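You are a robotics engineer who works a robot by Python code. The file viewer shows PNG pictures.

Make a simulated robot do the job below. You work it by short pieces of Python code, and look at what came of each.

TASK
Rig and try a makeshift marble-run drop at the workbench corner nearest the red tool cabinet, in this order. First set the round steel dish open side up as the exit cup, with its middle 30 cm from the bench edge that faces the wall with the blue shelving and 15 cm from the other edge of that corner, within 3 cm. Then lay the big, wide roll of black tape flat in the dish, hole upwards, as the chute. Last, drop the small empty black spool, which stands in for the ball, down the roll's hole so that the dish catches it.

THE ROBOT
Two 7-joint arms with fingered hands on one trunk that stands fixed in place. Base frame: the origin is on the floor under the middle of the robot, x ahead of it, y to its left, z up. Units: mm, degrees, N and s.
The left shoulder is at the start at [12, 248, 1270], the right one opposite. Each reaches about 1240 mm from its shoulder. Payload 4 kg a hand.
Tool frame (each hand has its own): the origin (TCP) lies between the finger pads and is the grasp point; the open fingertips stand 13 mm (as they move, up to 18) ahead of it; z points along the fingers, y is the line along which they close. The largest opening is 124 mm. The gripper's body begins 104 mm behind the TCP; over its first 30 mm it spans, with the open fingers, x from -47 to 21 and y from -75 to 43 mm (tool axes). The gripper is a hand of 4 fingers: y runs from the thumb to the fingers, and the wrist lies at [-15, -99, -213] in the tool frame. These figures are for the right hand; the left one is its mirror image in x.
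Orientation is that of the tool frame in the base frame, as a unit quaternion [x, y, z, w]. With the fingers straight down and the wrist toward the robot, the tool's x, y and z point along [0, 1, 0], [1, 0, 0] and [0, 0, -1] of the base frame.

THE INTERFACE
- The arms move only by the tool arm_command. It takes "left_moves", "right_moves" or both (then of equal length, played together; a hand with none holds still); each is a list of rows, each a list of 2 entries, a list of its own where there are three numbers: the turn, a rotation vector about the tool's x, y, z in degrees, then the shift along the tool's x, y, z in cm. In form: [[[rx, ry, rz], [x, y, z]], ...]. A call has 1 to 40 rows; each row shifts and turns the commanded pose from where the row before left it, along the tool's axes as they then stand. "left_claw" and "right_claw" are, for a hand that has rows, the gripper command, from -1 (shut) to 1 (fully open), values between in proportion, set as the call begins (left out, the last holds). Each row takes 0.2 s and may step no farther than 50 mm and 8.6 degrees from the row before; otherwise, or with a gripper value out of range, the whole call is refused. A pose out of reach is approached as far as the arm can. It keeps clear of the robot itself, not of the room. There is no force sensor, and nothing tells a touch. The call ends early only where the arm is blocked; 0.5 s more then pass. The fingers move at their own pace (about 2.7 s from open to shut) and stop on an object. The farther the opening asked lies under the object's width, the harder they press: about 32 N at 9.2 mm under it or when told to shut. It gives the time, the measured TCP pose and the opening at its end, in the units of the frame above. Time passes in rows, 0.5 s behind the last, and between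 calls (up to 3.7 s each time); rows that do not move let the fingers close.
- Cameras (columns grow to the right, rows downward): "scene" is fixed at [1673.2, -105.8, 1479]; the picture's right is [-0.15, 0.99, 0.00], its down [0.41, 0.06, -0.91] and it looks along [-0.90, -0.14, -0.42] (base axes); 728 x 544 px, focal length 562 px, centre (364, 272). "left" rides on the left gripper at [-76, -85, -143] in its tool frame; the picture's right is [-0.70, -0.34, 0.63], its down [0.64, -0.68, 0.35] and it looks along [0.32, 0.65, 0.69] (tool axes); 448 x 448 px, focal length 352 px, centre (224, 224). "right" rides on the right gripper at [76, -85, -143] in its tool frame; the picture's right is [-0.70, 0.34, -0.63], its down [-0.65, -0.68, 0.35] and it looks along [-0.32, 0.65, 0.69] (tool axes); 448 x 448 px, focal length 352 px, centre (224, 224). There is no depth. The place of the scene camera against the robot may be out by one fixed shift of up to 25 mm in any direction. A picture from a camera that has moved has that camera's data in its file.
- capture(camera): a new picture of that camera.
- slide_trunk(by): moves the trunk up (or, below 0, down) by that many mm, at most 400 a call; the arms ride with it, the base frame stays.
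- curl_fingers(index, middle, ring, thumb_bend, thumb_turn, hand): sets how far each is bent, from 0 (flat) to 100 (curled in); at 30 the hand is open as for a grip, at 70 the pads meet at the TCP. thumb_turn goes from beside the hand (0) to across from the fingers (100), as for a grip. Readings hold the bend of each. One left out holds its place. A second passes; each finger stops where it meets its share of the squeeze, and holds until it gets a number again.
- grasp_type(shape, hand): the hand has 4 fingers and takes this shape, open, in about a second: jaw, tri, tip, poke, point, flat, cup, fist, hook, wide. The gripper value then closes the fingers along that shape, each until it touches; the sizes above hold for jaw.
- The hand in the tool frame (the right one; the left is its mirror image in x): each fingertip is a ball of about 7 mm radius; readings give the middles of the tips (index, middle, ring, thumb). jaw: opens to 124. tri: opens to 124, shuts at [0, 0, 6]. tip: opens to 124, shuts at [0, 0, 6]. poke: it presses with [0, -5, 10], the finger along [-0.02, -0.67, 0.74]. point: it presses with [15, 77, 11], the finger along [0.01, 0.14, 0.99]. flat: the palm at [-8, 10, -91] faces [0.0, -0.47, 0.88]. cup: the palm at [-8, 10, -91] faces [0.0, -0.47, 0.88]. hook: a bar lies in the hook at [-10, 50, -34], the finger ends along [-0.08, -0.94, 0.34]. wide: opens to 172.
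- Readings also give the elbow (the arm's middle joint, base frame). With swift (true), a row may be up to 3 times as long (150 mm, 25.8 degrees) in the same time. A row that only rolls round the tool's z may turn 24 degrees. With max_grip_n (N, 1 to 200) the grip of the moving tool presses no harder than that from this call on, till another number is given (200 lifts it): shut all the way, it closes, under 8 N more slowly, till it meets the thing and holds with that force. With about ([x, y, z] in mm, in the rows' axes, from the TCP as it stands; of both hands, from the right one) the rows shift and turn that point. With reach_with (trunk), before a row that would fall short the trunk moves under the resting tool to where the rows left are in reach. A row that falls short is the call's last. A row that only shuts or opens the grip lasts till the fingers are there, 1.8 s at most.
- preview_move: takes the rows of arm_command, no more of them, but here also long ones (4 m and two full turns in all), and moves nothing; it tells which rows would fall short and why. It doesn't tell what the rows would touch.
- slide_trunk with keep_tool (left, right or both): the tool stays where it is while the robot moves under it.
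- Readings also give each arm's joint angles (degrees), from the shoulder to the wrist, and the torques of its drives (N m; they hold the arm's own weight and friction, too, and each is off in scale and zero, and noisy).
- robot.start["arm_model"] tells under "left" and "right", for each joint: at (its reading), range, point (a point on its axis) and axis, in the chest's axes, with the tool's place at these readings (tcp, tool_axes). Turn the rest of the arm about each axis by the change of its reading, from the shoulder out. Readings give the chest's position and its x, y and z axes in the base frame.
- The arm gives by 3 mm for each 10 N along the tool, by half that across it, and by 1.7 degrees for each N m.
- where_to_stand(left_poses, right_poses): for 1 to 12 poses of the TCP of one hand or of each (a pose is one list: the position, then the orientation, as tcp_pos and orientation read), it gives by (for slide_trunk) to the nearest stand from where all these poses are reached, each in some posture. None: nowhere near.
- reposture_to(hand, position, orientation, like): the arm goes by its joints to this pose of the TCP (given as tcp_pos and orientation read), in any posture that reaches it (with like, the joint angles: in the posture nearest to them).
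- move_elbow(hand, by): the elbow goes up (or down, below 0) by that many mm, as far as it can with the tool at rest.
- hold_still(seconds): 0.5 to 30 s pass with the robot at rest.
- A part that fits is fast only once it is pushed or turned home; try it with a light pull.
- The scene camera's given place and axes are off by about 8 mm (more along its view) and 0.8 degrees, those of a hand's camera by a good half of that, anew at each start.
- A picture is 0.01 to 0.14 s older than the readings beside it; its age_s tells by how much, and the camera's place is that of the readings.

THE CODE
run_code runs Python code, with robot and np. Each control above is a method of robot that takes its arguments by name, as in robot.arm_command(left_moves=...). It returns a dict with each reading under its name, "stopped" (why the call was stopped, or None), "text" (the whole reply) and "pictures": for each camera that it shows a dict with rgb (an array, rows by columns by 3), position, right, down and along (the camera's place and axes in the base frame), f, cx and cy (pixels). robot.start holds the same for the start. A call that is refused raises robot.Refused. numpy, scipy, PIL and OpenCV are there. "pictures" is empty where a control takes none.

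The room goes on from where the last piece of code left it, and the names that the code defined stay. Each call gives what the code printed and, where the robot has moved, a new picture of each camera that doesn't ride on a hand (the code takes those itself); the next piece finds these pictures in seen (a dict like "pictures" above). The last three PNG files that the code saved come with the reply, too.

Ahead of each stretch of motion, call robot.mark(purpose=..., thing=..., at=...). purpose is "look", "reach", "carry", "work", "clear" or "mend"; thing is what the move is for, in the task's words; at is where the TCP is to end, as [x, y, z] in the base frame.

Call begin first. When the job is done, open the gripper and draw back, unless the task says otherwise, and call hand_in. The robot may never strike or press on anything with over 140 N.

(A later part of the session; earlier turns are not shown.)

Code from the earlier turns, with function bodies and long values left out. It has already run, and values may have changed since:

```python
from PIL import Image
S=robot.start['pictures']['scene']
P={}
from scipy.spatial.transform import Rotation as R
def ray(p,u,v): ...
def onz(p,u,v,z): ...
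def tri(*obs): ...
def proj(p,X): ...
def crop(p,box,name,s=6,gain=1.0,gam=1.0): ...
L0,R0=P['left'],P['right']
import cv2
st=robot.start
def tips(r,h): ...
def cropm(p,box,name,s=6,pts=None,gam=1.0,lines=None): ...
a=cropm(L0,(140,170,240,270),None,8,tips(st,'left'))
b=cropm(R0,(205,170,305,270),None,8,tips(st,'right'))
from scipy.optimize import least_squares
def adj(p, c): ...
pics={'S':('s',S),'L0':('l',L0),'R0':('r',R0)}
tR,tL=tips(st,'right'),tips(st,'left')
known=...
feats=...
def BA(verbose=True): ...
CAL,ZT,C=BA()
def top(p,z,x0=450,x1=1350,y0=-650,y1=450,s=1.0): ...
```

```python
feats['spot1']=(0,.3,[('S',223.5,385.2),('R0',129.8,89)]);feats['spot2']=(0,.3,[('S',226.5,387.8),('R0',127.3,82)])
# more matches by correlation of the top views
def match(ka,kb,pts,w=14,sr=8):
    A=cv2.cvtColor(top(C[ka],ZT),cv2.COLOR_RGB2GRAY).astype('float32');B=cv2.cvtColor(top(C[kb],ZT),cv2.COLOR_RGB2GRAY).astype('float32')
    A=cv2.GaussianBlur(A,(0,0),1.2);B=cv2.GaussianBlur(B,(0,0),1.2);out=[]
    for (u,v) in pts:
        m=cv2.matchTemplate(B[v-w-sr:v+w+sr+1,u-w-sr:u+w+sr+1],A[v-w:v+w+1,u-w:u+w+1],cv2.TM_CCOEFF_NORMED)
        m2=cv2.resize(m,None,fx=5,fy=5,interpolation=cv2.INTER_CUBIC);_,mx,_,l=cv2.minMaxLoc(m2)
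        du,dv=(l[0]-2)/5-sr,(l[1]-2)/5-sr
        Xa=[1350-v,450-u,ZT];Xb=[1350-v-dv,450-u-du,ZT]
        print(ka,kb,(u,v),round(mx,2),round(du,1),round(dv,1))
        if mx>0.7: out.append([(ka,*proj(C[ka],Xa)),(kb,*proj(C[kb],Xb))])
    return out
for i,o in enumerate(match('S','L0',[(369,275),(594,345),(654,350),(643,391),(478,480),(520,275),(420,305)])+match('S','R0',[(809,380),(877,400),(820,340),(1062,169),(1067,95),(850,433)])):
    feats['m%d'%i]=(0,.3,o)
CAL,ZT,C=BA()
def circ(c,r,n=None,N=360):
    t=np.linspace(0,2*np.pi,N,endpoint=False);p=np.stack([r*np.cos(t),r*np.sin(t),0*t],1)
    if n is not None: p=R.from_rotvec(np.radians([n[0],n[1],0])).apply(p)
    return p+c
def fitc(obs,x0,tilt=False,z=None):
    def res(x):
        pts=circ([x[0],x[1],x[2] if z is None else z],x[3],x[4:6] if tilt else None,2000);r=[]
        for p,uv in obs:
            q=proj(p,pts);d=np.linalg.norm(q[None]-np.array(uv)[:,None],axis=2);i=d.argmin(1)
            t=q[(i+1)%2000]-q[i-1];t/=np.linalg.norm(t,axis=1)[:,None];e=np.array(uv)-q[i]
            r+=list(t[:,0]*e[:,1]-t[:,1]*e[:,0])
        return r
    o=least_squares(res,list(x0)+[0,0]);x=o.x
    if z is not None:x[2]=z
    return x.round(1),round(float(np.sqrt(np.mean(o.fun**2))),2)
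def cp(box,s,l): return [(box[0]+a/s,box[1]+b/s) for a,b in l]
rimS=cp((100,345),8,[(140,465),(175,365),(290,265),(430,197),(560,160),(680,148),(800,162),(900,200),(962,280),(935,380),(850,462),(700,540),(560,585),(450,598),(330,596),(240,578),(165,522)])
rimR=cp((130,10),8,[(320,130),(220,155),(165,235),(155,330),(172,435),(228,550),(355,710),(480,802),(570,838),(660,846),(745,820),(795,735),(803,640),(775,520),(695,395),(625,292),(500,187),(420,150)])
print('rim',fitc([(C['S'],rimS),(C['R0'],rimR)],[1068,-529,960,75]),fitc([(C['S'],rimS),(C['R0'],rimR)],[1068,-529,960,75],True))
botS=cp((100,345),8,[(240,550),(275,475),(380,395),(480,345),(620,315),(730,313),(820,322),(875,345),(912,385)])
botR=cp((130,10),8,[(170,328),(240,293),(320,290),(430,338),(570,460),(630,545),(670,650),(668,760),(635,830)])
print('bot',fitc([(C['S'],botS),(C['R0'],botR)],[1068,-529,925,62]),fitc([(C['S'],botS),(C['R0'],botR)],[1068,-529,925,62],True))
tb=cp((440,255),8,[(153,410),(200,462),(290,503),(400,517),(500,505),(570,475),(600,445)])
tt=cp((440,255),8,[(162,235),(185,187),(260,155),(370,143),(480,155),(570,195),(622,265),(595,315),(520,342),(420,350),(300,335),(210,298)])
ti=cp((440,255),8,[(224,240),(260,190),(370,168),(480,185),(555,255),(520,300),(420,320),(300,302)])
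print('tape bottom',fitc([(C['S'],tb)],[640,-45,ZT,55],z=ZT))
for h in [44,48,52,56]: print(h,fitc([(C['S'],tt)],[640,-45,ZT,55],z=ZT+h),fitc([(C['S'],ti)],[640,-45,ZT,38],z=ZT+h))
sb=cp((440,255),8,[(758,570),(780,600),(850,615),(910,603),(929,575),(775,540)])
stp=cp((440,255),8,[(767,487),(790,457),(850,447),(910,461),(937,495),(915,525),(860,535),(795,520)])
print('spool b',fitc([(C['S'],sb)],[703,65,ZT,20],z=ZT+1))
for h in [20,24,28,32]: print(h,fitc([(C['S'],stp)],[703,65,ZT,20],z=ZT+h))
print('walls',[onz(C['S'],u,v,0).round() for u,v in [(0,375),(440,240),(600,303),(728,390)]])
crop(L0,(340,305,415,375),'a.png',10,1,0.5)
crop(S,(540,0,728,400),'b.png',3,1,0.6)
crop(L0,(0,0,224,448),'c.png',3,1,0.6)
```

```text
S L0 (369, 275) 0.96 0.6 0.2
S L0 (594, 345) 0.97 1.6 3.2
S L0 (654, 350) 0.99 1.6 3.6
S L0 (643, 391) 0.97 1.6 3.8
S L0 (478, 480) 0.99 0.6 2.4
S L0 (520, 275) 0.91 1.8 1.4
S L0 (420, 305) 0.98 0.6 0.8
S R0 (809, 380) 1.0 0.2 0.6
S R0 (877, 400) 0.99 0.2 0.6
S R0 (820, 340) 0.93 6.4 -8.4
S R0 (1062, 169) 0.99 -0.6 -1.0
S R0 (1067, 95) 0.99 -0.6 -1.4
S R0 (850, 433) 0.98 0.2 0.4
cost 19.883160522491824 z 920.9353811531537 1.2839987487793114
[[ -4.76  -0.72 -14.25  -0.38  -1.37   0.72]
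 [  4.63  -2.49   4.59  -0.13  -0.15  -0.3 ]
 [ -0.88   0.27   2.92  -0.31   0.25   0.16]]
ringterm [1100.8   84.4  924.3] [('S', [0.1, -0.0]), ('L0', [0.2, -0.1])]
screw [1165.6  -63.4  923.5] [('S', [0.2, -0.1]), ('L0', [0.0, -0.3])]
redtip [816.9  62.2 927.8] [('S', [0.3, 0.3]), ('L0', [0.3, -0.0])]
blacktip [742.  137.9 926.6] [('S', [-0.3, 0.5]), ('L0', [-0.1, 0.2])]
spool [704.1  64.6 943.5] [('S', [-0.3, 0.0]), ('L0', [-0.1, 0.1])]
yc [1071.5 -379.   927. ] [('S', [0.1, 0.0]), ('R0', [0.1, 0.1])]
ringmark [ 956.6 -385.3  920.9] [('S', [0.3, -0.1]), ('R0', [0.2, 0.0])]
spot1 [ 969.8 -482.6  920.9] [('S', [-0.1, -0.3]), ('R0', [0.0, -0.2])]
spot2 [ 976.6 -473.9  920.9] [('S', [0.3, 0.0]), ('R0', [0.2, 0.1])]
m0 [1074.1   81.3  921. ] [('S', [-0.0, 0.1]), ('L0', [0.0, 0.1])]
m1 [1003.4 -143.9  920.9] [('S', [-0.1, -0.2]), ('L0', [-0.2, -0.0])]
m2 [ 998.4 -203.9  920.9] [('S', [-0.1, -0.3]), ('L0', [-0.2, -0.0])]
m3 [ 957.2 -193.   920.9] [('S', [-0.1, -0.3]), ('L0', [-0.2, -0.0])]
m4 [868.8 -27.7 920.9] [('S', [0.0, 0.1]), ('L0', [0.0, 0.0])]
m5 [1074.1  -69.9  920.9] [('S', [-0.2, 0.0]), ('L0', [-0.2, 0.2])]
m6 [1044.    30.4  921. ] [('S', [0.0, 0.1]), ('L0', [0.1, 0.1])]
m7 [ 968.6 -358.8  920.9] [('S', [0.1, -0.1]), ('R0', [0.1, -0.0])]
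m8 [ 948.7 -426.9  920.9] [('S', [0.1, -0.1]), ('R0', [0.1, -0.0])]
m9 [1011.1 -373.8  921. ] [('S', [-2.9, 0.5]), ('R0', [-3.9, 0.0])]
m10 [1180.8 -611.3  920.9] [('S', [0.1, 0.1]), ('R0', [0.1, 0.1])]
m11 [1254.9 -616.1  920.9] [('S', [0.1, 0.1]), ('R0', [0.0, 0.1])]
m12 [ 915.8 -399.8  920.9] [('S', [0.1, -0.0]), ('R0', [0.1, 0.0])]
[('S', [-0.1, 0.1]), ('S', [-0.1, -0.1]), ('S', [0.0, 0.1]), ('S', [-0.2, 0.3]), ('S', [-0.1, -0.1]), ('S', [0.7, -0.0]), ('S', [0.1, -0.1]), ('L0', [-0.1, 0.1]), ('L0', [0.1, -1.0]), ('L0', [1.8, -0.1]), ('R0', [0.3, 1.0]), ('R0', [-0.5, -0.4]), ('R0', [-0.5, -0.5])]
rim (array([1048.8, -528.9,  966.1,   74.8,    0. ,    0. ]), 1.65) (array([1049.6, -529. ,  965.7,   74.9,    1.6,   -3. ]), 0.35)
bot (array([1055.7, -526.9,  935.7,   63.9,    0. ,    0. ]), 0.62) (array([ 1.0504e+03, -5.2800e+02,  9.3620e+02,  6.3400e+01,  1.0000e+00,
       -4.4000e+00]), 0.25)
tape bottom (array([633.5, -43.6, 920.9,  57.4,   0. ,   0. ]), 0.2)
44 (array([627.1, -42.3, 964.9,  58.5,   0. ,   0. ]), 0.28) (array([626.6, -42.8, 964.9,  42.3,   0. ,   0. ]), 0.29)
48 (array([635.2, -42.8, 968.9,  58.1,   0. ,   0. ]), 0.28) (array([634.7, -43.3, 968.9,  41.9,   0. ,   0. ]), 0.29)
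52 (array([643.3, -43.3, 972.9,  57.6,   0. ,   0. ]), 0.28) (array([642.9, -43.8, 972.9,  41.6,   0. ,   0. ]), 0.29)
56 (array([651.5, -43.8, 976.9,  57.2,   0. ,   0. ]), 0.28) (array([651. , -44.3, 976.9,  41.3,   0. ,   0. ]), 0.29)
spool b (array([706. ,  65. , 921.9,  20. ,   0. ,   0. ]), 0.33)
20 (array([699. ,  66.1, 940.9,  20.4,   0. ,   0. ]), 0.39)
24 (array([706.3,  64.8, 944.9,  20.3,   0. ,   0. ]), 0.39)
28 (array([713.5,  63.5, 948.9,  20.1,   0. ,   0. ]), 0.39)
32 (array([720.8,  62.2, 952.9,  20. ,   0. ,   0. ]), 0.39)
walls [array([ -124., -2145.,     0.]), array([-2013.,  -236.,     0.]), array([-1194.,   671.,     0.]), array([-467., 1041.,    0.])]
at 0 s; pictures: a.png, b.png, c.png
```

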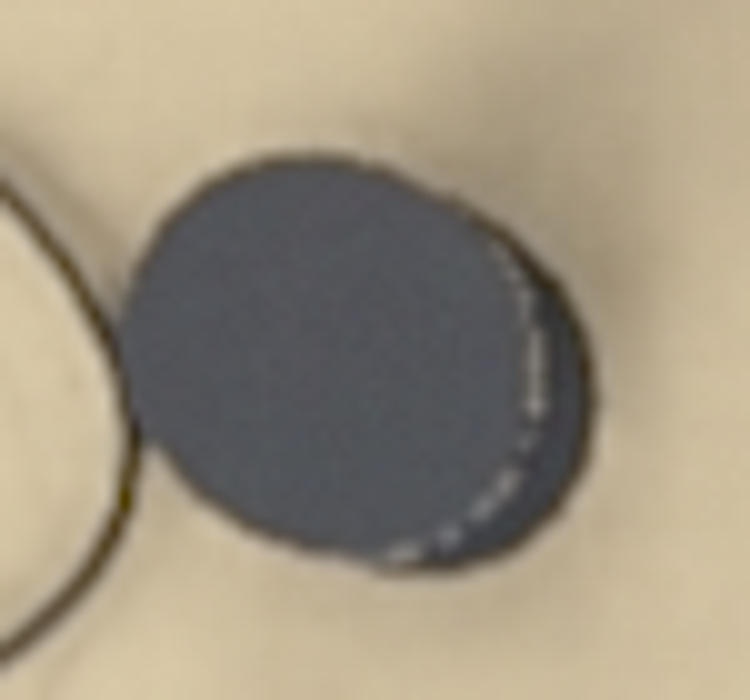

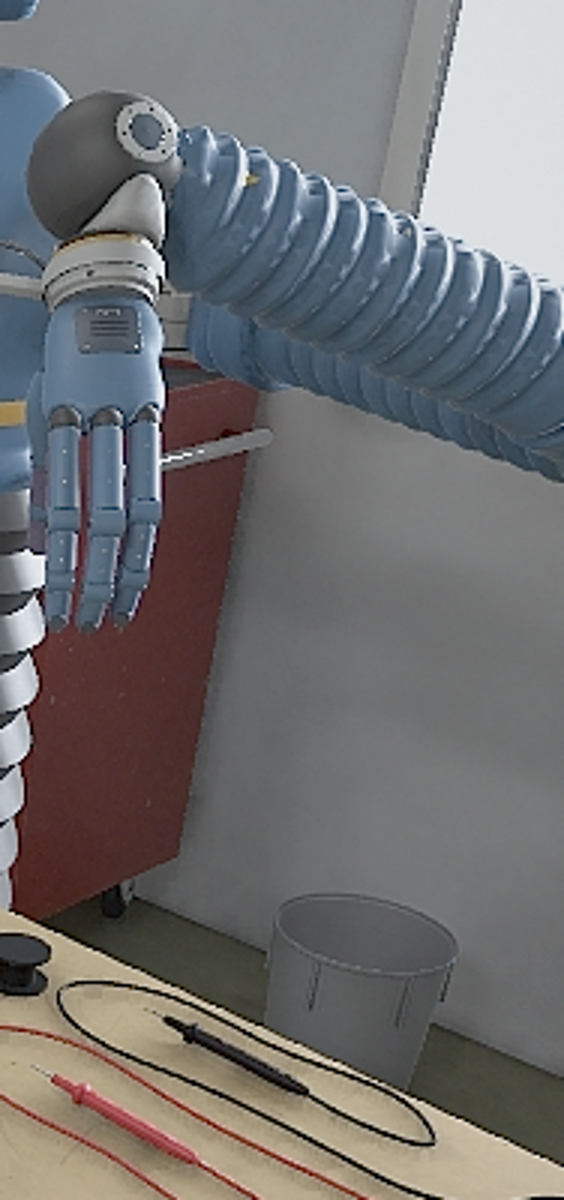

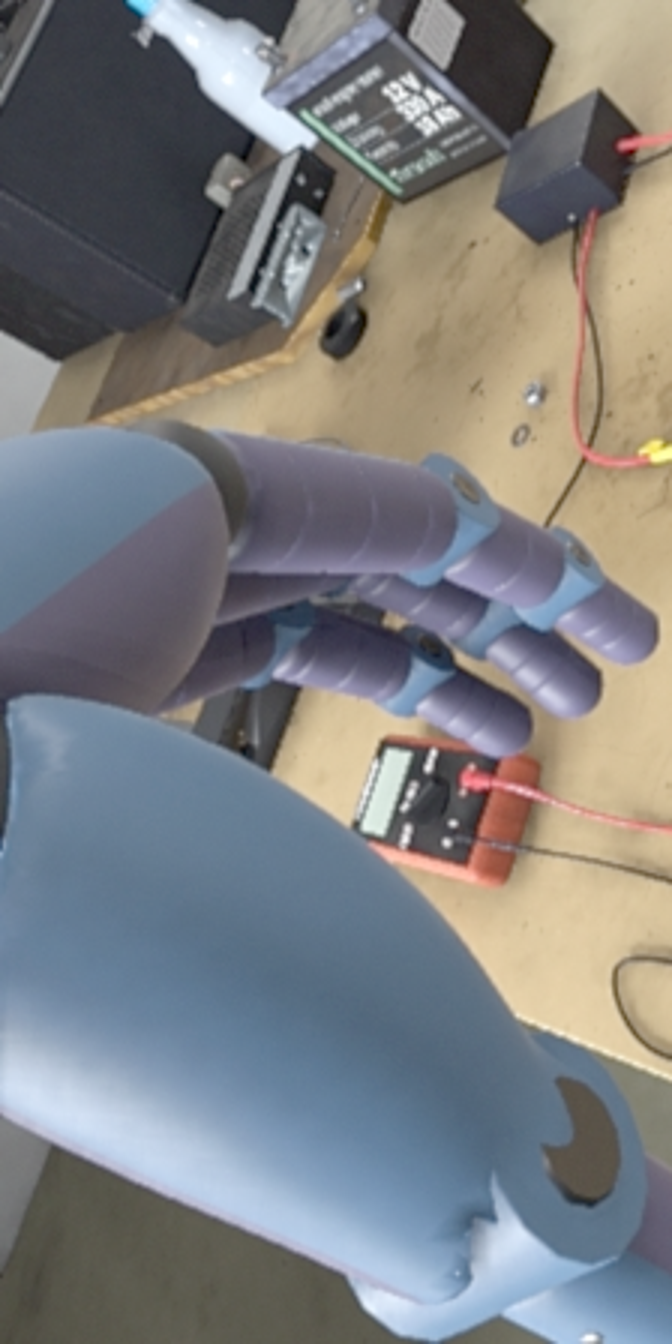

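```python
feats.pop('m9');CAL,ZT,C=BA(False);print(ZT)
from scipy.spatial.transform import Slerp
from scipy.interpolate import PchipInterpolator
R0q=R.from_matrix(np.array([[0,1,0],[1,0,0],[0,0,-1]]).T)
def ori(yaw,tilt=0,roll=0):
    # tilt>0: fingers point forward (thumb side down)
    return R.from_euler('z',yaw,degrees=True)*R.from_euler('y',-tilt,degrees=True)*R.from_euler('x',roll,degrees=True)*R0q
last=st
def pose(h,r=None):
    r=r or last;return np.array(r[h+'_tcp_pos'],float),R.from_quat(r[h+'_orientation'])
def path(start,wps,step=35,astep=7,n=None,ease=True):
    ps=[start[0]]+[np.array(w[0],float) for w in wps];qs=[start[1]]+[w[1] for w in wps]
    d=[max(np.linalg.norm(ps[i+1]-ps[i])/step,np.degrees((qs[i].inv()*qs[i+1]).magnitude())/astep,1e-3) for i in range(len(wps))]
    s=np.r_[0,np.cumsum(d)]
    f=PchipInterpolator(s,np.array(ps)) ;sl=Slerp(s,R.concatenate(qs))
    n=n or int(np.ceil(s[-1]))+(1 if ease else 0)
    w=np.ones(n)
    if ease and n>=3: w[0]=w[-1]=0.5
    t=np.clip(np.cumsum(w)/w.sum()*s[-1],0,s[-1])
    return [(f(x),sl(x)) for x in t]
def rows(start,pp):
    p,q=start;out=[]
    for p2,q2 in pp:
        out.append([np.degrees((q.inv()*q2).as_rotvec()).round(3).tolist(),(q.inv().apply(p2-p)/10).round(3).tolist()]);p,q=p2,q2
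    return out
def show(r,h):
    print(r['stopped'],{k:r[k] for k in r if k.startswith(h) or k in('t','chest position')})
# edges
g=cv2.cvtColor(S['rgb'],cv2.COLOR_RGB2LAB).astype(float)[...,2]
def edge(p0,p1,us):
    o=[]
    for u in us:
        v=int(p0[1]+(u-p0[0])*(p1[1]-p0[1])/(p1[0]-p0[0]));col=S['rgb'][v-6:v+7,u,0].astype(float)
        a,b=col[:3].mean(),col[-3:].mean()
        if b-a<30: continue
        o.append(onz(C['S'],u+.5,v-6+np.sum((b-col)/(b-a)),ZT)[:2])
    o=np.array(o)
    for _ in range(3):
        c=o.mean(0);d=np.linalg.svd(o-c)[2][0];e=(o-c)@[-d[1],d[0]];o=o[np.abs(e)<max(1.5,1.5*e.std())]
    return c,d*np.sign(d[0]),e.std()
cA,dA,eA=edge((0,451),(459,282),list(range(3,115,3))+list(range(225,438,3)))
cB,dB,eB=edge((518,292),(728,390),list(range(520,727,2)))
t=np.linalg.solve(np.stack([dA,-dB],1),cB-cA);K=cA+dA*t[0]
print(K,dA,dB,eA,eB,np.degrees(np.arccos(dA@dB)))
print('cand',K+300*dA+150*dB,K+150*dA+300*dB)
s=pose('left')
for yaw,tl in [(55,0),(50,15),(60,15)]:
    pp=path(s,[([680,110,1170],ori(yaw,tl))])
    print(yaw,tl,robot.preview_move(left_moves=rows(s,pp))['text'])
```

```text
921.0879944013906
[478.78005605 -54.38810738] [ 0.70632391 -0.70788879] [0.71255615 0.70161509] 0.6117474717482552 3.6058120702840735 89.62012671946492
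cand [ 797.56065162 -161.51247938] [798.49548716  49.91310207]
55 0 every row is in reach
left fingertips at the last pose, as now bent (base frame): [[725.0, 163.0, 1167.0], [711.0, 173.0, 1167.0], [698.0, 184.0, 1172.0], [639.0, 55.0, 1171.0]]
50 15 every row is in reach
left fingertips at the last pose, as now bent (base frame): [[728.0, 159.0, 1185.0], [715.0, 169.0, 1185.0], [702.0, 180.0, 1190.0], [636.0, 61.0, 1153.0]]
60 15 every row is in reach
left fingertips at the last pose, as now bent (base frame): [[720.0, 166.0, 1185.0], [705.0, 175.0, 1185.0], [690.0, 183.0, 1190.0], [646.0, 54.0, 1153.0]]
at 0 s; pictures: scene
```

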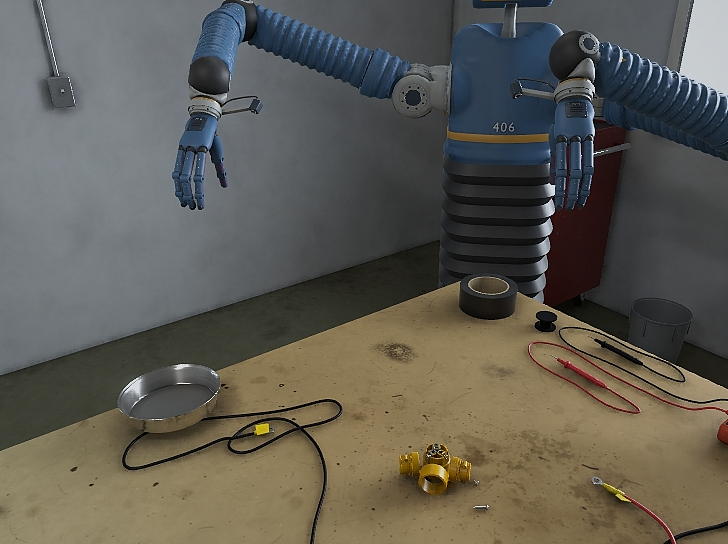

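```python
def camat(h,p,q):
    b=P[h];p0,q0=pose(h,st);T=q*q0.inv()
    c=dict(b);c['position']=p+T.apply(b['position']-p0)
    for k in('right','down','along'):c[k]=T.apply(b[k])
    return c
mask=np.zeros((448,448),'uint8')
cv2.fillPoly(mask,[np.array([(0,143),(70,142),(160,155),(220,205),(200,240),(120,270),(215,385),(305,448),(170,448),(0,372)])],1)
for yaw,tl in [(45,0),(60,0),(45,20),(55,20),(65,20),(50,35),(60,35)]:
    c=camat('left',np.array([700,170,1185.]),ori(yaw,tl));o=[]
    for z in (300,900,1400):
        xs=np.arange(-800,2600,50);W=np.stack([xs,xs+1865-400,0*xs+z],1);uv=proj(c,W)
        ok=[x for x,(u,v),w in zip(xs,uv,W) if 0<u<447 and 0<v<447 and not mask[int(v),int(u)] and (w-c['position'])@c['along']>0 and v<380]
        o.append((z,(int(min(ok)),int(max(ok)),len(ok)) if ok else None))
    print(yaw,tl,o,robot.preview_move(left_moves=rows(s,path(s,[([700,170,1185],ori(yaw,tl))])))['text'][:40])
```

```text
45 0 [(300, (1800, 2550, 16)), (900, (2150, 2550, 9)), (1400, None)] every row is in reach
left fingertips at
60 0 [(300, (1000, 2500, 31)), (900, (750, 1800, 22)), (1400, None)] every row is in reach
left fingertips at
45 20 [(300, (900, 1250, 8)), (900, (2350, 2550, 5)), (1400, (1800, 2550, 16))] every row is in reach
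left fingertips at
55 20 [(300, (500, 2550, 29)), (900, (1500, 2550, 22)), (1400, (1100, 2550, 30))] every row is in reach
left fingertips at
65 20 [(300, (250, 2550, 43)), (900, (1000, 2550, 32)), (1400, (700, 2550, 38))] every row is in reach
left fingertips at
50 35 [(300, (750, 2550, 37)), (900, (850, 2550, 14)), (1400, (2200, 2550, 8))] every row is in reach
left fingertips at
60 35 [(300, (450, 2550, 43)), (900, (500, 2550, 32)), (1400, (1300, 2550, 26))] every row is in reach
left fingertips at
at 0 s; pictures: scene
```

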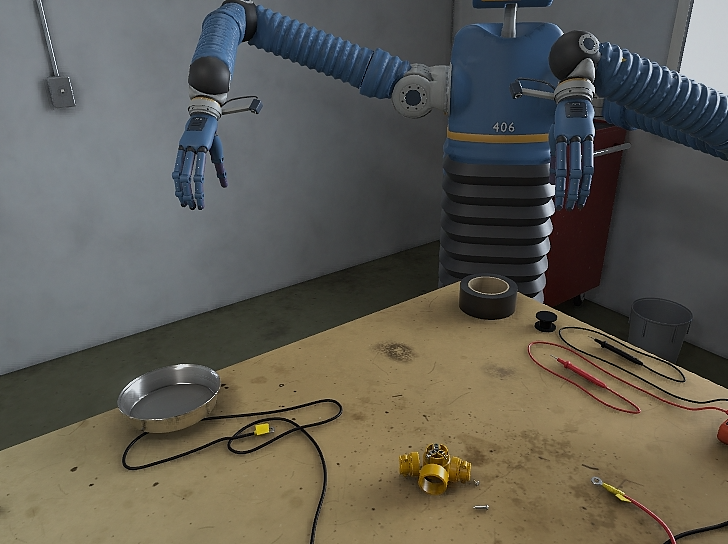

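```python
def snap(h,name=None,s=2,gam=1.0):
    p=robot.capture(camera=h)['pictures'][h]
    im=Image.fromarray((np.clip((p['rgb']/255.)**gam,0,1)*255).astype('uint8'))
    if name: im.resize((im.width*s,im.height*s),Image.LANCZOS).save(name)
    return p
robot.mark(purpose='look',thing='wall with the blue shelving',at=[700,170,1185])
s=pose('left');last=robot.arm_command(left_moves=rows(s,path(s,[([700,170,1185],ori(65,20))])))
show(last,'left');print(np.degrees((pose('left')[1].inv()*ori(65,20)).magnitude()))
L1=snap('left','a.png')
```

```text
None {'t': 3.4, 'left_tcp_pos': [699.2, 170.3, 1187.2], 'left_orientation': [0.215, 0.961, 0.169, 0.039], 'left_grip_width': 123.7, 'left_shape': 'jaw', 'left_bend': [30.0, 30.0, 30.0, 30.0, 98.0], 'left_fingertips': [[-7.9, 68.4, 4.6], [9.3, 69.5, 4.7], [25.6, 69.4, 0.5], [-0.1, -68.7, 1.1]], 'left_joint angles': [119.2, 27.9, -114.6, 108.8, 72.1, -115.3, 134.1], 'left_joint torques': [41.77, -3.87, 20.16, -14.4, -1.17, -0.99, -0.14], 'left_elbow': [436.8, 460.3, 1483.7], "left joints allow a turn about the tool's z of": [300.0, -50.0], 'chest position': [-23.7, -4.1, 1267.6]}
0.2786415881856099
at 3 s; pictures: scene, a.png
```

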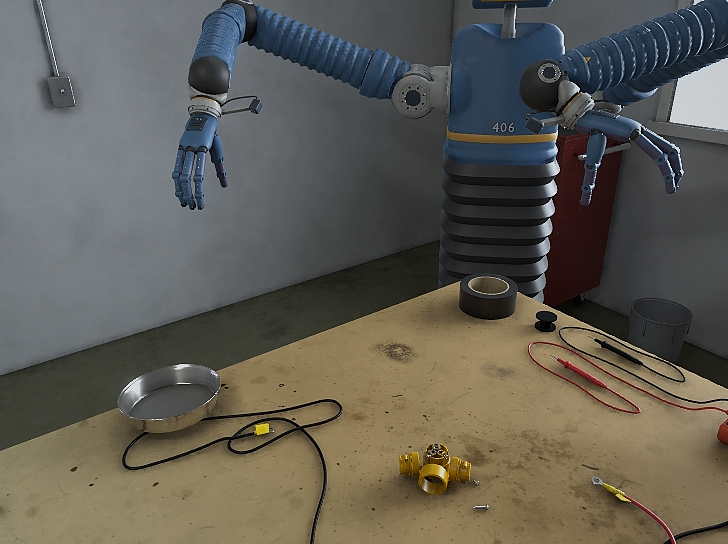

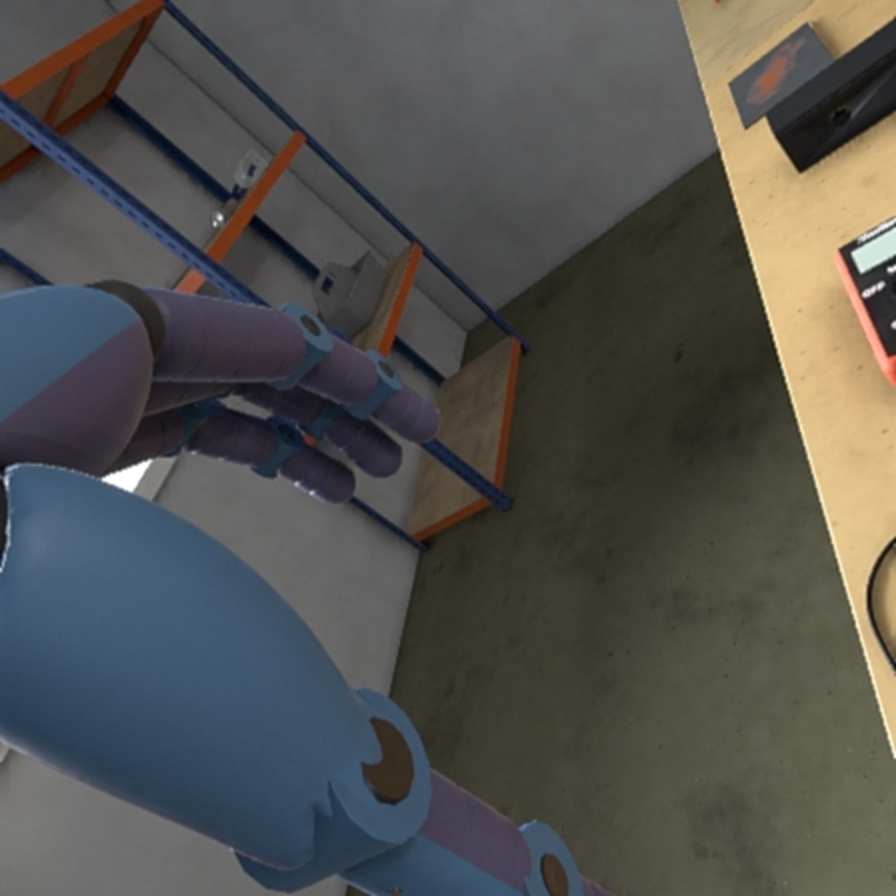

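```python
cl=adj(L1,CAL['l']);print([onz(cl,u/2,v/2,0).round() for u,v in [(425,548),(505,505),(527,347),(390,700),(465,335)]])
print('edgeB',[((onz(cl,u/2,v/2,ZT)[:2]-K)@[-dB[1],dB[0]]).round(1) for u,v in [(678,0),(770,330),(893,755)]])
S1=seen['scene'];cs=adj(S1,CAL['s'])
p,q=pose('left');G=np.array([[0,y,z] for y in range(-100,101,20) for z in range(-100,21,20)])
cropm(cs,(560,100,700,220),'a.png',8,p+q.apply(G),0.6)
print(proj(cs,tips(last,'left')),proj(cs,p))
s=pose('right')
for yaw in (-15,0,15):
  for tl in (0,8):
    print(yaw,tl,robot.preview_move(right_moves=rows(s,path(s,[([1000,-535,1080],ori(yaw,tl)),([1050,-529,955],ori(yaw,tl))])))['text'][:300])
```

```text
[array([ 556., 2377.,    0.]), array([ 853., 2099.,    0.]), array([1486., 2709.,    0.]), array([ 124., 1965.,    0.]), array([1500., 3388.,    0.])]
edgeB [np.float64(11.9), np.float64(3.4), np.float64(-1.4)]
[[670.8611776  190.92457373]
 [673.4212395  188.21659799]
 [674.55971557 183.36061362]
 [585.93450539 202.28614652]] [626.64589544 194.65676832]
-15 0 right hand would fall short: row 12, 13, 14, 15, 16 (row 12: joint 1, 2 at its end (1 is at the shoulder); short by 9.0 mm and 0.0 degrees; another posture of the arm reaches the last pose; with reach_with the robot looks for a place from which the rows are in reach)
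right fingertips at the last pos
-15 8 right hand would fall short: row 13, 14, 15, 16 (row 13: joint 1, 2 at its end (1 is at the shoulder); short by 11.0 mm and 0.0 degrees; another posture of the arm reaches the last pose; with reach_with the robot looks for a place from which the rows are in reach)
right fingertips at the last pose, 
0 0 right hand would fall short: row 12, 13, 14, 15, 16 (row 12: joint 1, 2 at its end (1 is at the shoulder); short by 10.0 mm and 0.0 degrees; another posture of the arm reaches the last pose; with reach_with the robot looks for a place from which the rows are in reach)
right fingertips at the last po
0 8 right hand would fall short: row 13, 14, 15, 16 (row 13: joint 1, 2 at its end (1 is at the shoulder); short by 11.0 mm and 0.0 degrees; another posture of the arm reaches the last pose; with reach_with the robot looks for a place from which the rows are in reach)
right fingertips at the last pose, 
15 0 right hand would fall short: row 12, 13, 14, 15, 16 (row 12: joint 1, 2 at its end (1 is at the shoulder); short by 20.0 mm and 1.0 degrees; another posture of the arm reaches the last pose; with reach_with the robot looks for a place from which the rows are in reach)
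right fingertips at the last po
15 8 right hand would fall short: row 13, 14, 15, 16 (row 13: joint 1, 2, 5 at its end (1 is at the shoulder); short by 29.0 mm and 0.0 degrees; another posture of the arm reaches the last pose; with reach_with the robot looks for a place from which the rows are in reach)
right fingertips at the last pos
at 3 s; pictures: scene, a.png
```

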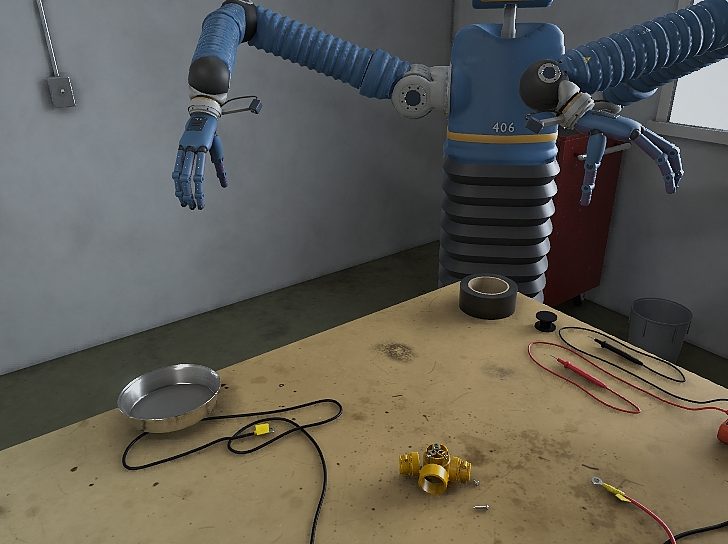

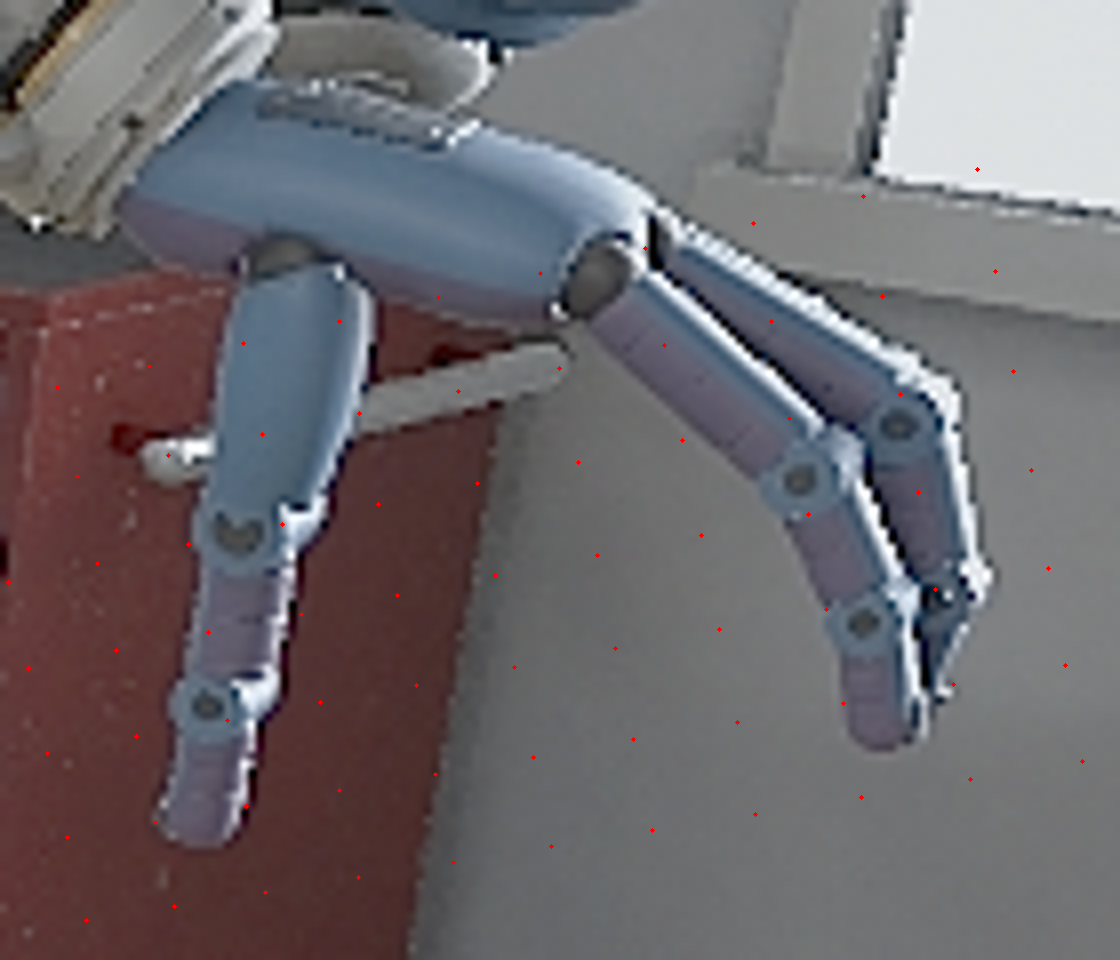

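```python
AM=st['arm_model']
def fk(h,j,r=None):
    r=r or last;m=AM[h];Rm=np.eye(3);t=np.zeros(3);pts=[]
    for i in range(7):
        a=np.array(m['axis'][i]);a=a/np.linalg.norm(a);p=np.array(m['point'][i]);pts.append(Rm@p+t)
        Ri=R.from_rotvec(a*np.radians(j[i]-m['at'][i])).as_matrix()
        t=t+Rm@(p-Ri@p);Rm=Rm@Ri
    Cm=np.array(r['chest axes']).T;c=np.array(r['chest position'])
    return c+Cm@(Rm@np.array(m['tcp'])+t),R.from_matrix(Cm@Rm@np.array(m['tool_axes']).T),c+np.array(pts)@Cm.T
def ik(h,p,q,j0,w=0.02):
    rg=np.array(AM[h]['range'])
    def res(j):
        a,b,_=fk(h,j);return np.r_[a-p,np.degrees((b.inv()*q).as_rotvec())*5,w*(j-j0)]
    o=least_squares(res,np.clip(j0,rg[:,0]+2,rg[:,1]-2),bounds=(rg[:,0]+1,rg[:,1]-1))
    return o.x.round(1),round(float(np.linalg.norm(o.fun[:6])),1),fk(h,o.x)[2][3].round()
print(fk('left',last['left_joint angles'])[0])
j0=np.array(last['right_joint angles'])
for yaw in (-20,0,20):
  for seed in ([80,35,60,60,0,-40,0],[100,40,90,60,0,-40,0],[60,35,30,60,60,-40,0],[80,35,-60,60,0,-40,0]):
    j=np.array(seed,float);print(yaw,seed)
    for p in ([1035,-529,1040],[1055,-529,945],[800,-161,945]):
        o=ik('right',np.array(p),ori(yaw,8),j);j=o[0];print('   ',*o)
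```

```text
[ 694.50465906  173.81533805 1192.19248325]
-20 [80, 35, 60, 60, 0, -40, 0]
    [ 67.1   2.9  32.5  51.2 -24.  -66.8  -9. ] 0.0 [ 499. -294. 1092.]
    [ 65.3   4.6  33.1  41.7 -23.8 -56.8  -6.4] 0.0 [ 492. -310. 1077.]
    [ 30.6 -22.    6.4 102.2 -33.6 -83.6   5.3] 0.0 [285. -58. 869.]
-20 [100, 40, 90, 60, 0, -40, 0]
    [ 74.2  -4.6  55.4  51.2 -41.7 -60.8 -19.5] 0.0 [ 517. -237. 1144.]
    [ 71.2  -1.4  56.3  41.7 -41.3 -51.9 -15.9] 0.0 [ 510. -266. 1117.]
    [ 30.6 -22.    6.4 102.2 -33.6 -83.6   5.3] 0.0 [285. -58. 869.]
-20 [60, 35, 30, 60, 60, -40, 0]
    [ 63.3  21.6 -10.   51.2  10.3 -69.3  13.1] 0.0 [ 460. -435. 1079.]
    [ 62.2  19.9 -10.5  41.7   9.4 -58.9  13.4] 0.0 [ 461. -419. 1068.]
    [ 34.1   7.4 -20.2 102.2  -9.6 -95.7  34.9] 0.0 [ 327. -303.  858.]
-20 [80, 35, -60, 60, 0, -40, 0]
    [ 68.7  32.4 -38.5  51.2  30.9 -64.8  26.1] 0.0 [ 441. -508. 1128.]
    [ 66.7  28.7 -39.4  41.7  29.7 -55.4  25.2] 0.0 [ 450. -478. 1107.]
    [ 46.6  26.5 -44.2 102.2  11.  -95.4  59.3] 0.0 [ 373. -458.  958.]
0 [80, 35, 60, 60, 0, -40, 0]
    [ 68.3   6.4  32.9  47.8  -7.6 -70.6 -30.2] 0.0 [ 499. -326. 1103.]
    [ 67.    8.1  33.8  37.4  -6.3 -59.9 -31.1] 0.0 [ 493. -342. 1093.]
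    [ 31.4 -22.   11.3 103.5 -18.1 -84.8 -15.5] 0.0 [291. -60. 872.]
0 [100, 40, 90, 60, 0, -40, 0]
    [ 74.9  -0.4  55.2  47.8 -26.2 -67.6 -40.8] 0.0 [ 518. -275. 1150.]
    [ 72.3   2.9  56.5  37.4 -24.6 -57.7 -40.2] 0.0 [ 510. -305. 1127.]
    [ 31.4 -22.   11.3 103.5 -18.1 -84.8 -15.5] 0.0 [291. -60. 872.]
0 [60, 35, 30, 60, 60, -40, 0]
    [ 64.6  23.8  -9.5  47.8  27.8 -67.2 -10. ] 0.0 [ 457. -453. 1093.]
    [ 64.   21.7  -9.5  37.4  28.3 -57.  -13.8] 0.0 [ 462. -435. 1085.]
    [ 32.9   9.5 -16.8 103.5   5.2 -88.7  18.4] 0.0 [ 317. -324.  853.]
0 [80, 35, -60, 60, 0, -40, 0]
    [ 69.1  33.2 -36.2  47.8  47.6 -60.4  -0.2] 0.0 [ 438. -516. 1134.]
    [ 67.5  29.1 -36.2  37.4  48.4 -51.5  -5.4] 0.0 [ 451. -483. 1115.]
    [ 42.9  27.9 -38.2 103.5  20.  -83.8  40.1] 0.0 [ 350. -472.  942.]
20 [80, 35, 60, 60, 0, -40, 0]
    [ 73.1  10.1  36.6  37.6   1.5 -75.4 -50.9] 0.0 [ 505. -361. 1145.]
    [ 74.2  13.8  37.6  21.    2.8 -62.1 -54.3] 0.0 [ 499. -395. 1157.]
    [ 34.1 -22.   17.2 102.1  -4.6 -90.9 -35.1] 0.0 [310. -64. 884.]
20 [100, 40, 90, 60, 0, -40, 0]
    [ 78.    5.5  56.8  37.6 -17.2 -74.4 -58.4] 0.0 [ 518. -329. 1178.]
    [ 77.   11.4  57.9  21.  -15.9 -61.6 -58.8] 0.0 [ 506. -381. 1171.]
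    [ 34.1 -22.   17.2 102.1  -4.6 -90.9 -35.1] 0.0 [310. -64. 884.]
20 [60, 35, 30, 60, 60, -40, 0]
    [ 69.3  23.7  -6.7  37.6  41.1 -69.9 -36.1] 0.0 [ 470. -453. 1130.]
    [ 72.   21.2  -5.9  21.   42.5 -58.9 -45.5] 0.0 [ 484. -433. 1150.]
    [ 32.3   7.9 -10.4 102.1  19.2 -86.7  -3.1] 0.0 [ 314. -313.  850.]
20 [80, 35, -60, 60, 0, -40, 0]
    [ 71.3  29.6 -26.9  37.6  58.4 -64.7 -31.4] 0.0 [ 457. -491. 1149.]
    [ 73.   24.5 -25.6  21.   60.4 -56.  -42.8] 0.0 [ 479. -450. 1157.]
    [ 37.   21.9 -24.8 102.1  29.3 -80.1  11.4] 0.0 [ 328. -429.  897.]
at 3 s; pictures: none, as the robot has not moved
```

```python
qD=ori(-12,10)
pre=np.array([1046,-528,1035.])
jl=ik('right',pre,qD,np.array([85,38,-68,50,65,-50,10.]));print(jl)
for t in np.linspace(0,1,6):
    a,b,c=fk('right',j0+(jl[0]-j0)*t);print(a.round(),b.apply([0,0,1]).round(2),c[3].round())
robot.mark(purpose='reach',thing='round steel dish',at=[1052,-529,948])
last=robot.grasp_type(shape='wide',hand='right');print(last['right_fingertips'],last['right_bend'],last['right_grip_width'])
last=robot.reposture_to(hand='right',position=pre.tolist(),orientation=qD.as_quat().tolist(),like=jl[0].tolist())
show(last,'right');print(tips(last,'right').round(1))
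R1=snap('right','a.png')
```

```text
(array([ 79.9,  39.1, -70.8,  49.3,  56.3, -50.5,  26.7]), 0.0, array([ 432., -550., 1203.]))
[ 637. -612. 1154.] [ 0. -0. -1.] [  78. -726. 1468.]
[ 641. -765. 1108.] [ 0.12  0.09 -0.99] [  36. -764. 1342.]
[ 683. -815. 1007.] [ 0.17  0.17 -0.97] [  74. -764. 1217.]
[ 784. -765.  926.] [ 0.15  0.21 -0.97] [ 178. -725. 1137.]
[ 919. -654.  927.] [ 0.13  0.15 -0.98] [ 312. -651. 1131.]
[1046. -529. 1035.] [ 0.17 -0.04 -0.98] [ 432. -550. 1203.]
[[8.4, 93.1, -11.6], [-8.0, 92.9, -12.4], [-26.1, 91.9, -15.3], [-0.1, -90.8, -14.6]] [17.0, 19.0, 18.0, 43.0, 97.0] 171.1
None {'t': 10.8, 'right_tcp_pos': [1045.0, -528.8, 1036.7], 'right_orientation': [0.774, 0.628, 0.056, 0.067], 'right_grip_width': 171.4, 'right_shape': 'wide', 'right_bend': [17.0, 19.0, 16.0, 43.0, 97.0], 'right_fingertips': [[8.4, 93.1, -11.6], [-8.6, 93.1, -13.3], [-25.8, 93.7, -16.5], [-0.1, -90.8, -14.6]], 'right_joint angles': [77.7, 39.7, -65.7, 51.8, 53.3, -52.5, 26.4], 'right_joint torques': [49.92, 3.34, 14.43, 3.18, -0.13, 0.46, 0.15], 'right_elbow': [424.8, -554.5, 1195.4], 'chest position': [-21.2, -3.2, 1270.3]}
[[1134.5 -539.1 1064.3]
 [1130.7 -555.7 1066. ]
 [1127.2 -572.5 1069.2]
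 [ 955.  -510.  1035.3]]
at 11 s; pictures: scene, a.png
```

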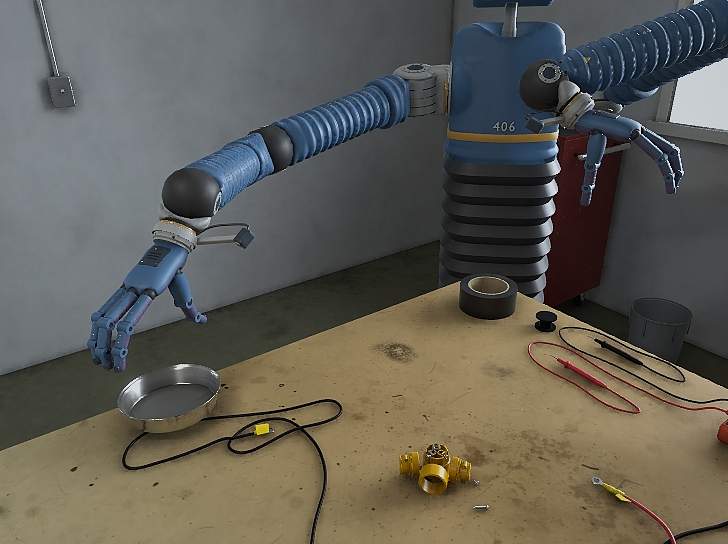

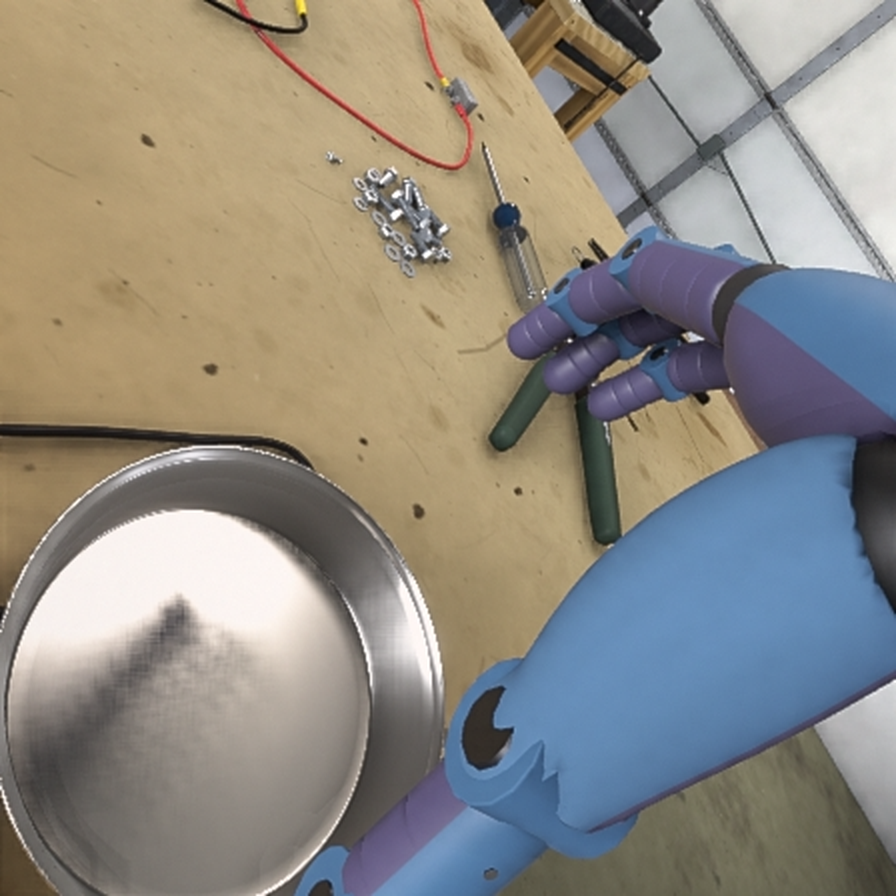

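```python
S2=seen['scene'];pics['R1']=('r',R1);pics['S2']=('s',S2)
feats['m10'][2].append(('R1',418/2,511/2));feats['m11'][2].append(('R1',0,0));feats['m11'][2].pop()
c1=adj(R1,CAL['r']);cs=adj(S2,CAL['s'])
print(proj(c1,[1180.8,-611.3,ZT])*2,proj(c1,[1186,-572,ZT])*2)
rimfit=fitc([(C['S'],rimS),(C['R0'],rimR)],[1050,-529,965,75],True)[0]
pts=np.vstack([circ(rimfit[:3],rimfit[3],rimfit[4:6],60),tips(last,'right')])
cropm(c1,(0,140,330,448),'a.png',3,pts)
cropm(cs,(80,240,240,440),'b.png',6,pts,0.7)
```

```text
[416.89742738 514.7136537 ] [359.28624219 470.953837  ]
at 11 s; pictures: a.png, b.png
```

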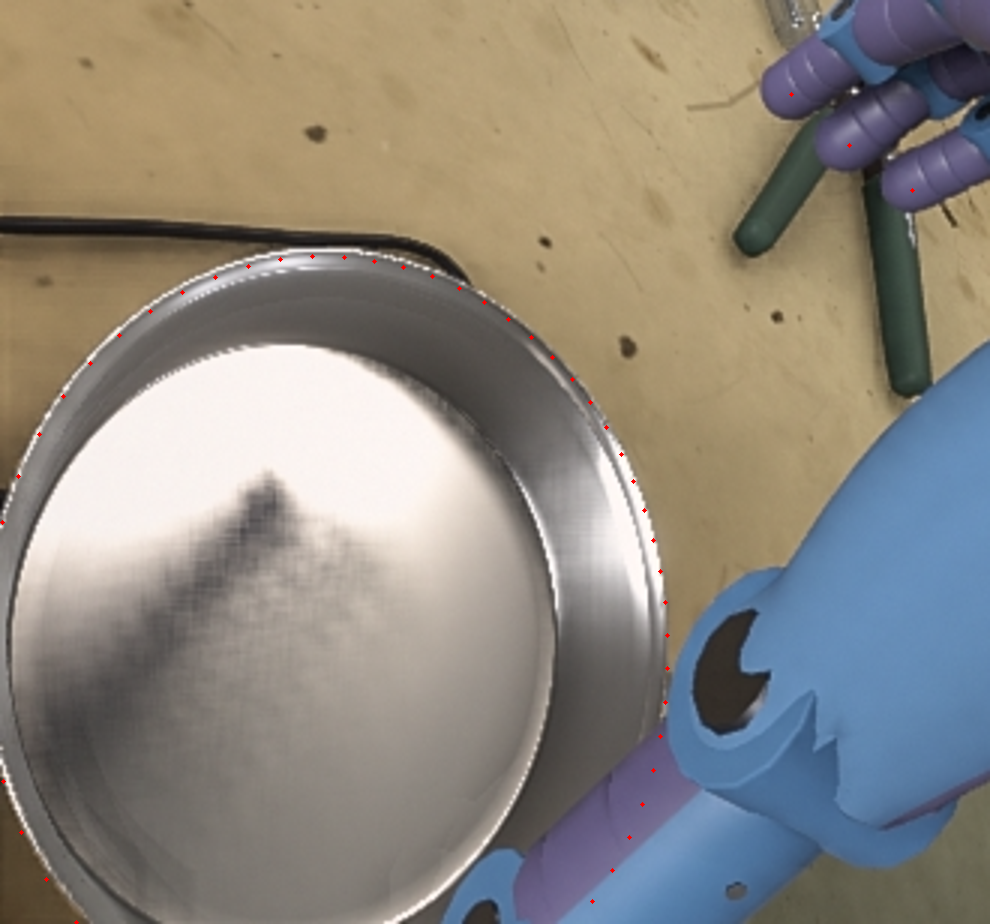

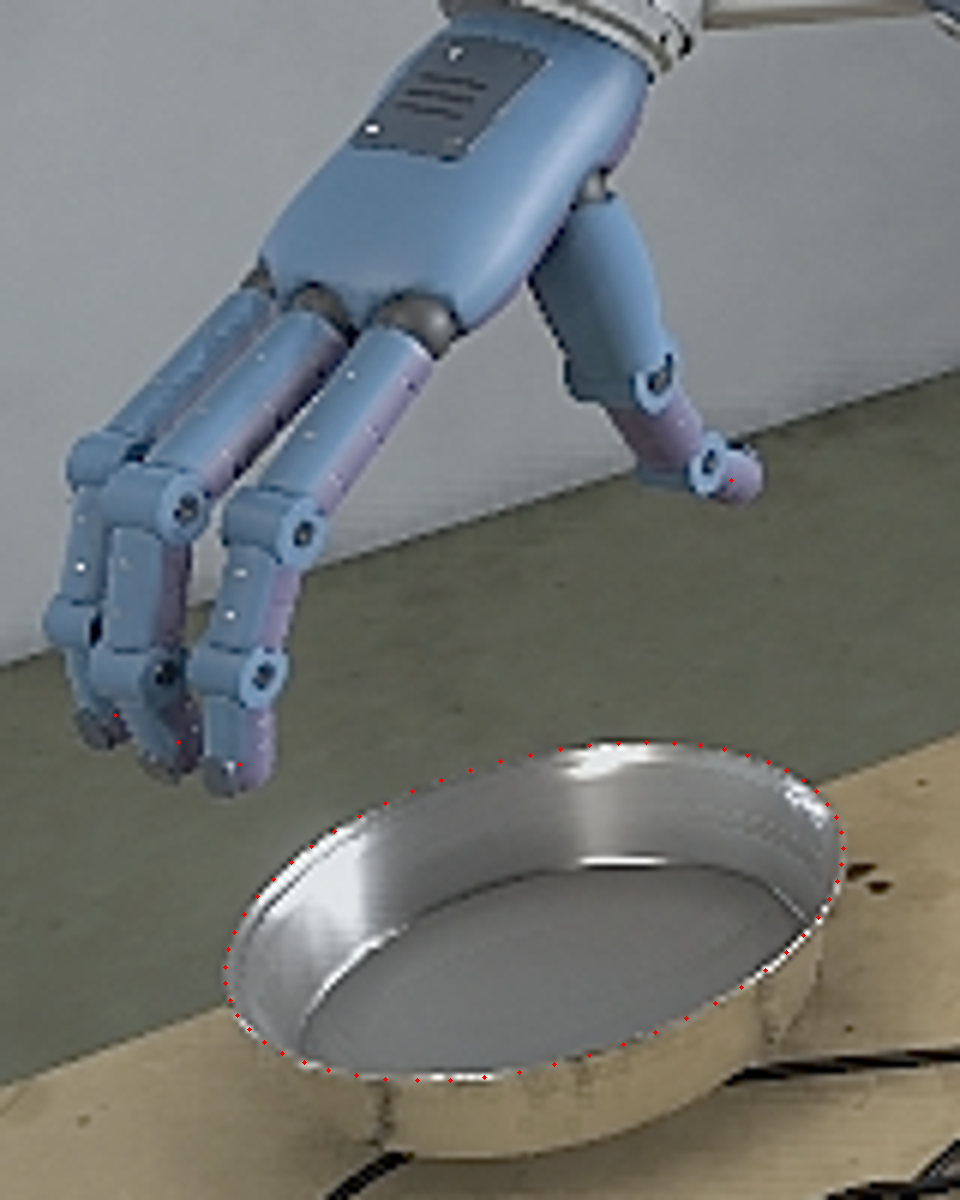

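```python
def onplane(c,u,v,p,q,x):
    o,d=ray(c,u,v);o=q.inv().apply(o-p);d=q.inv().apply(d);return (o+d*(x-o[0])/d[0]).round(1)
p,q=pose('right')
for n,(u,v),x in [('th tip',(731,481),0),('th ip side',(708,466),8),('th mcp side',(657,381),11),('th base',(590,185),0),('ix dip side',(263,677),19),('ix pip side',(303,532),22),('ix tip',(240,765),8.4),('mid dip',(165,672),1),('mid pip',(185,510),1)]:
    print(n,onplane(cs,80+u/6,240+v/6,p,q,x))
print(q.inv().apply(tri((cs,80+657/6,240+381/6),(c1,487/2,728/2))[0]-p),tri((cs,80+657/6,240+381/6),(c1,487/2,728/2))[1])
print(q.inv().apply(tri((cs,80+708/6,240+466/6),(c1,320/2,893/2))[0]-p),tri((cs,80+708/6,240+466/6),(c1,320/2,893/2))[1])
print(q.inv().apply(tri((cs,80+263/6,240+677/6),(c1,562/2,285/2))[0]-p),q.inv().apply(tri((cs,80+303/6,240+532/6),(c1,634/2,246/2))[0]-p))
p,q=pose('left');c=adj(S1,CAL['s'])
for n,(u,v),x in [('th tip',(203,810),0),('th ip',(208,706),-8),('th mcp',(238,536),-11),('ix dip',(863,623),-19),('ix pip',(801,480),-22),('ix tip',(884,715),-8)]:
    print('jaw',n,onplane(c,560+u/8,100+v/8,p,q,x))
crop(S2,(165,275,220,335),'a.png',14,1,0.7)
```

```text
th tip [  0.  -90.4 -14.5]
th ip side [  8.  -71.  -26.7]
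th mcp side [ 11.  -48.6 -57.7]
th base [   0.   -40.5 -109.8]
ix dip side [ 19.   94.8 -35.3]
ix pip side [ 22.   83.3 -65.4]
ix tip [  8.4  92.9 -11.5]
mid dip [  1.  104.1 -36.6]
mid pip [  1.   94.8 -70.7]
[ 15.31330696 -43.4062684  -59.92076847] [0.1, 0.1]
[ 12.21699426 -65.83506106 -29.15955738] [0.1, 0.1]
[ 17.68818442  93.3193512  -34.35370173] [ 19.70158438  80.80448134 -63.97572484]
jaw th tip [  0.  -69.4  -1. ]
jaw th ip [ -8.  -60.9 -25.5]
jaw th mcp [-11.  -46.2 -61.4]
jaw ix dip [-19.   69.7 -19.8]
jaw ix pip [-22.   64.1 -51. ]
jaw ix tip [-8.  68.2  1.9]
at 11 s; pictures: a.png
```

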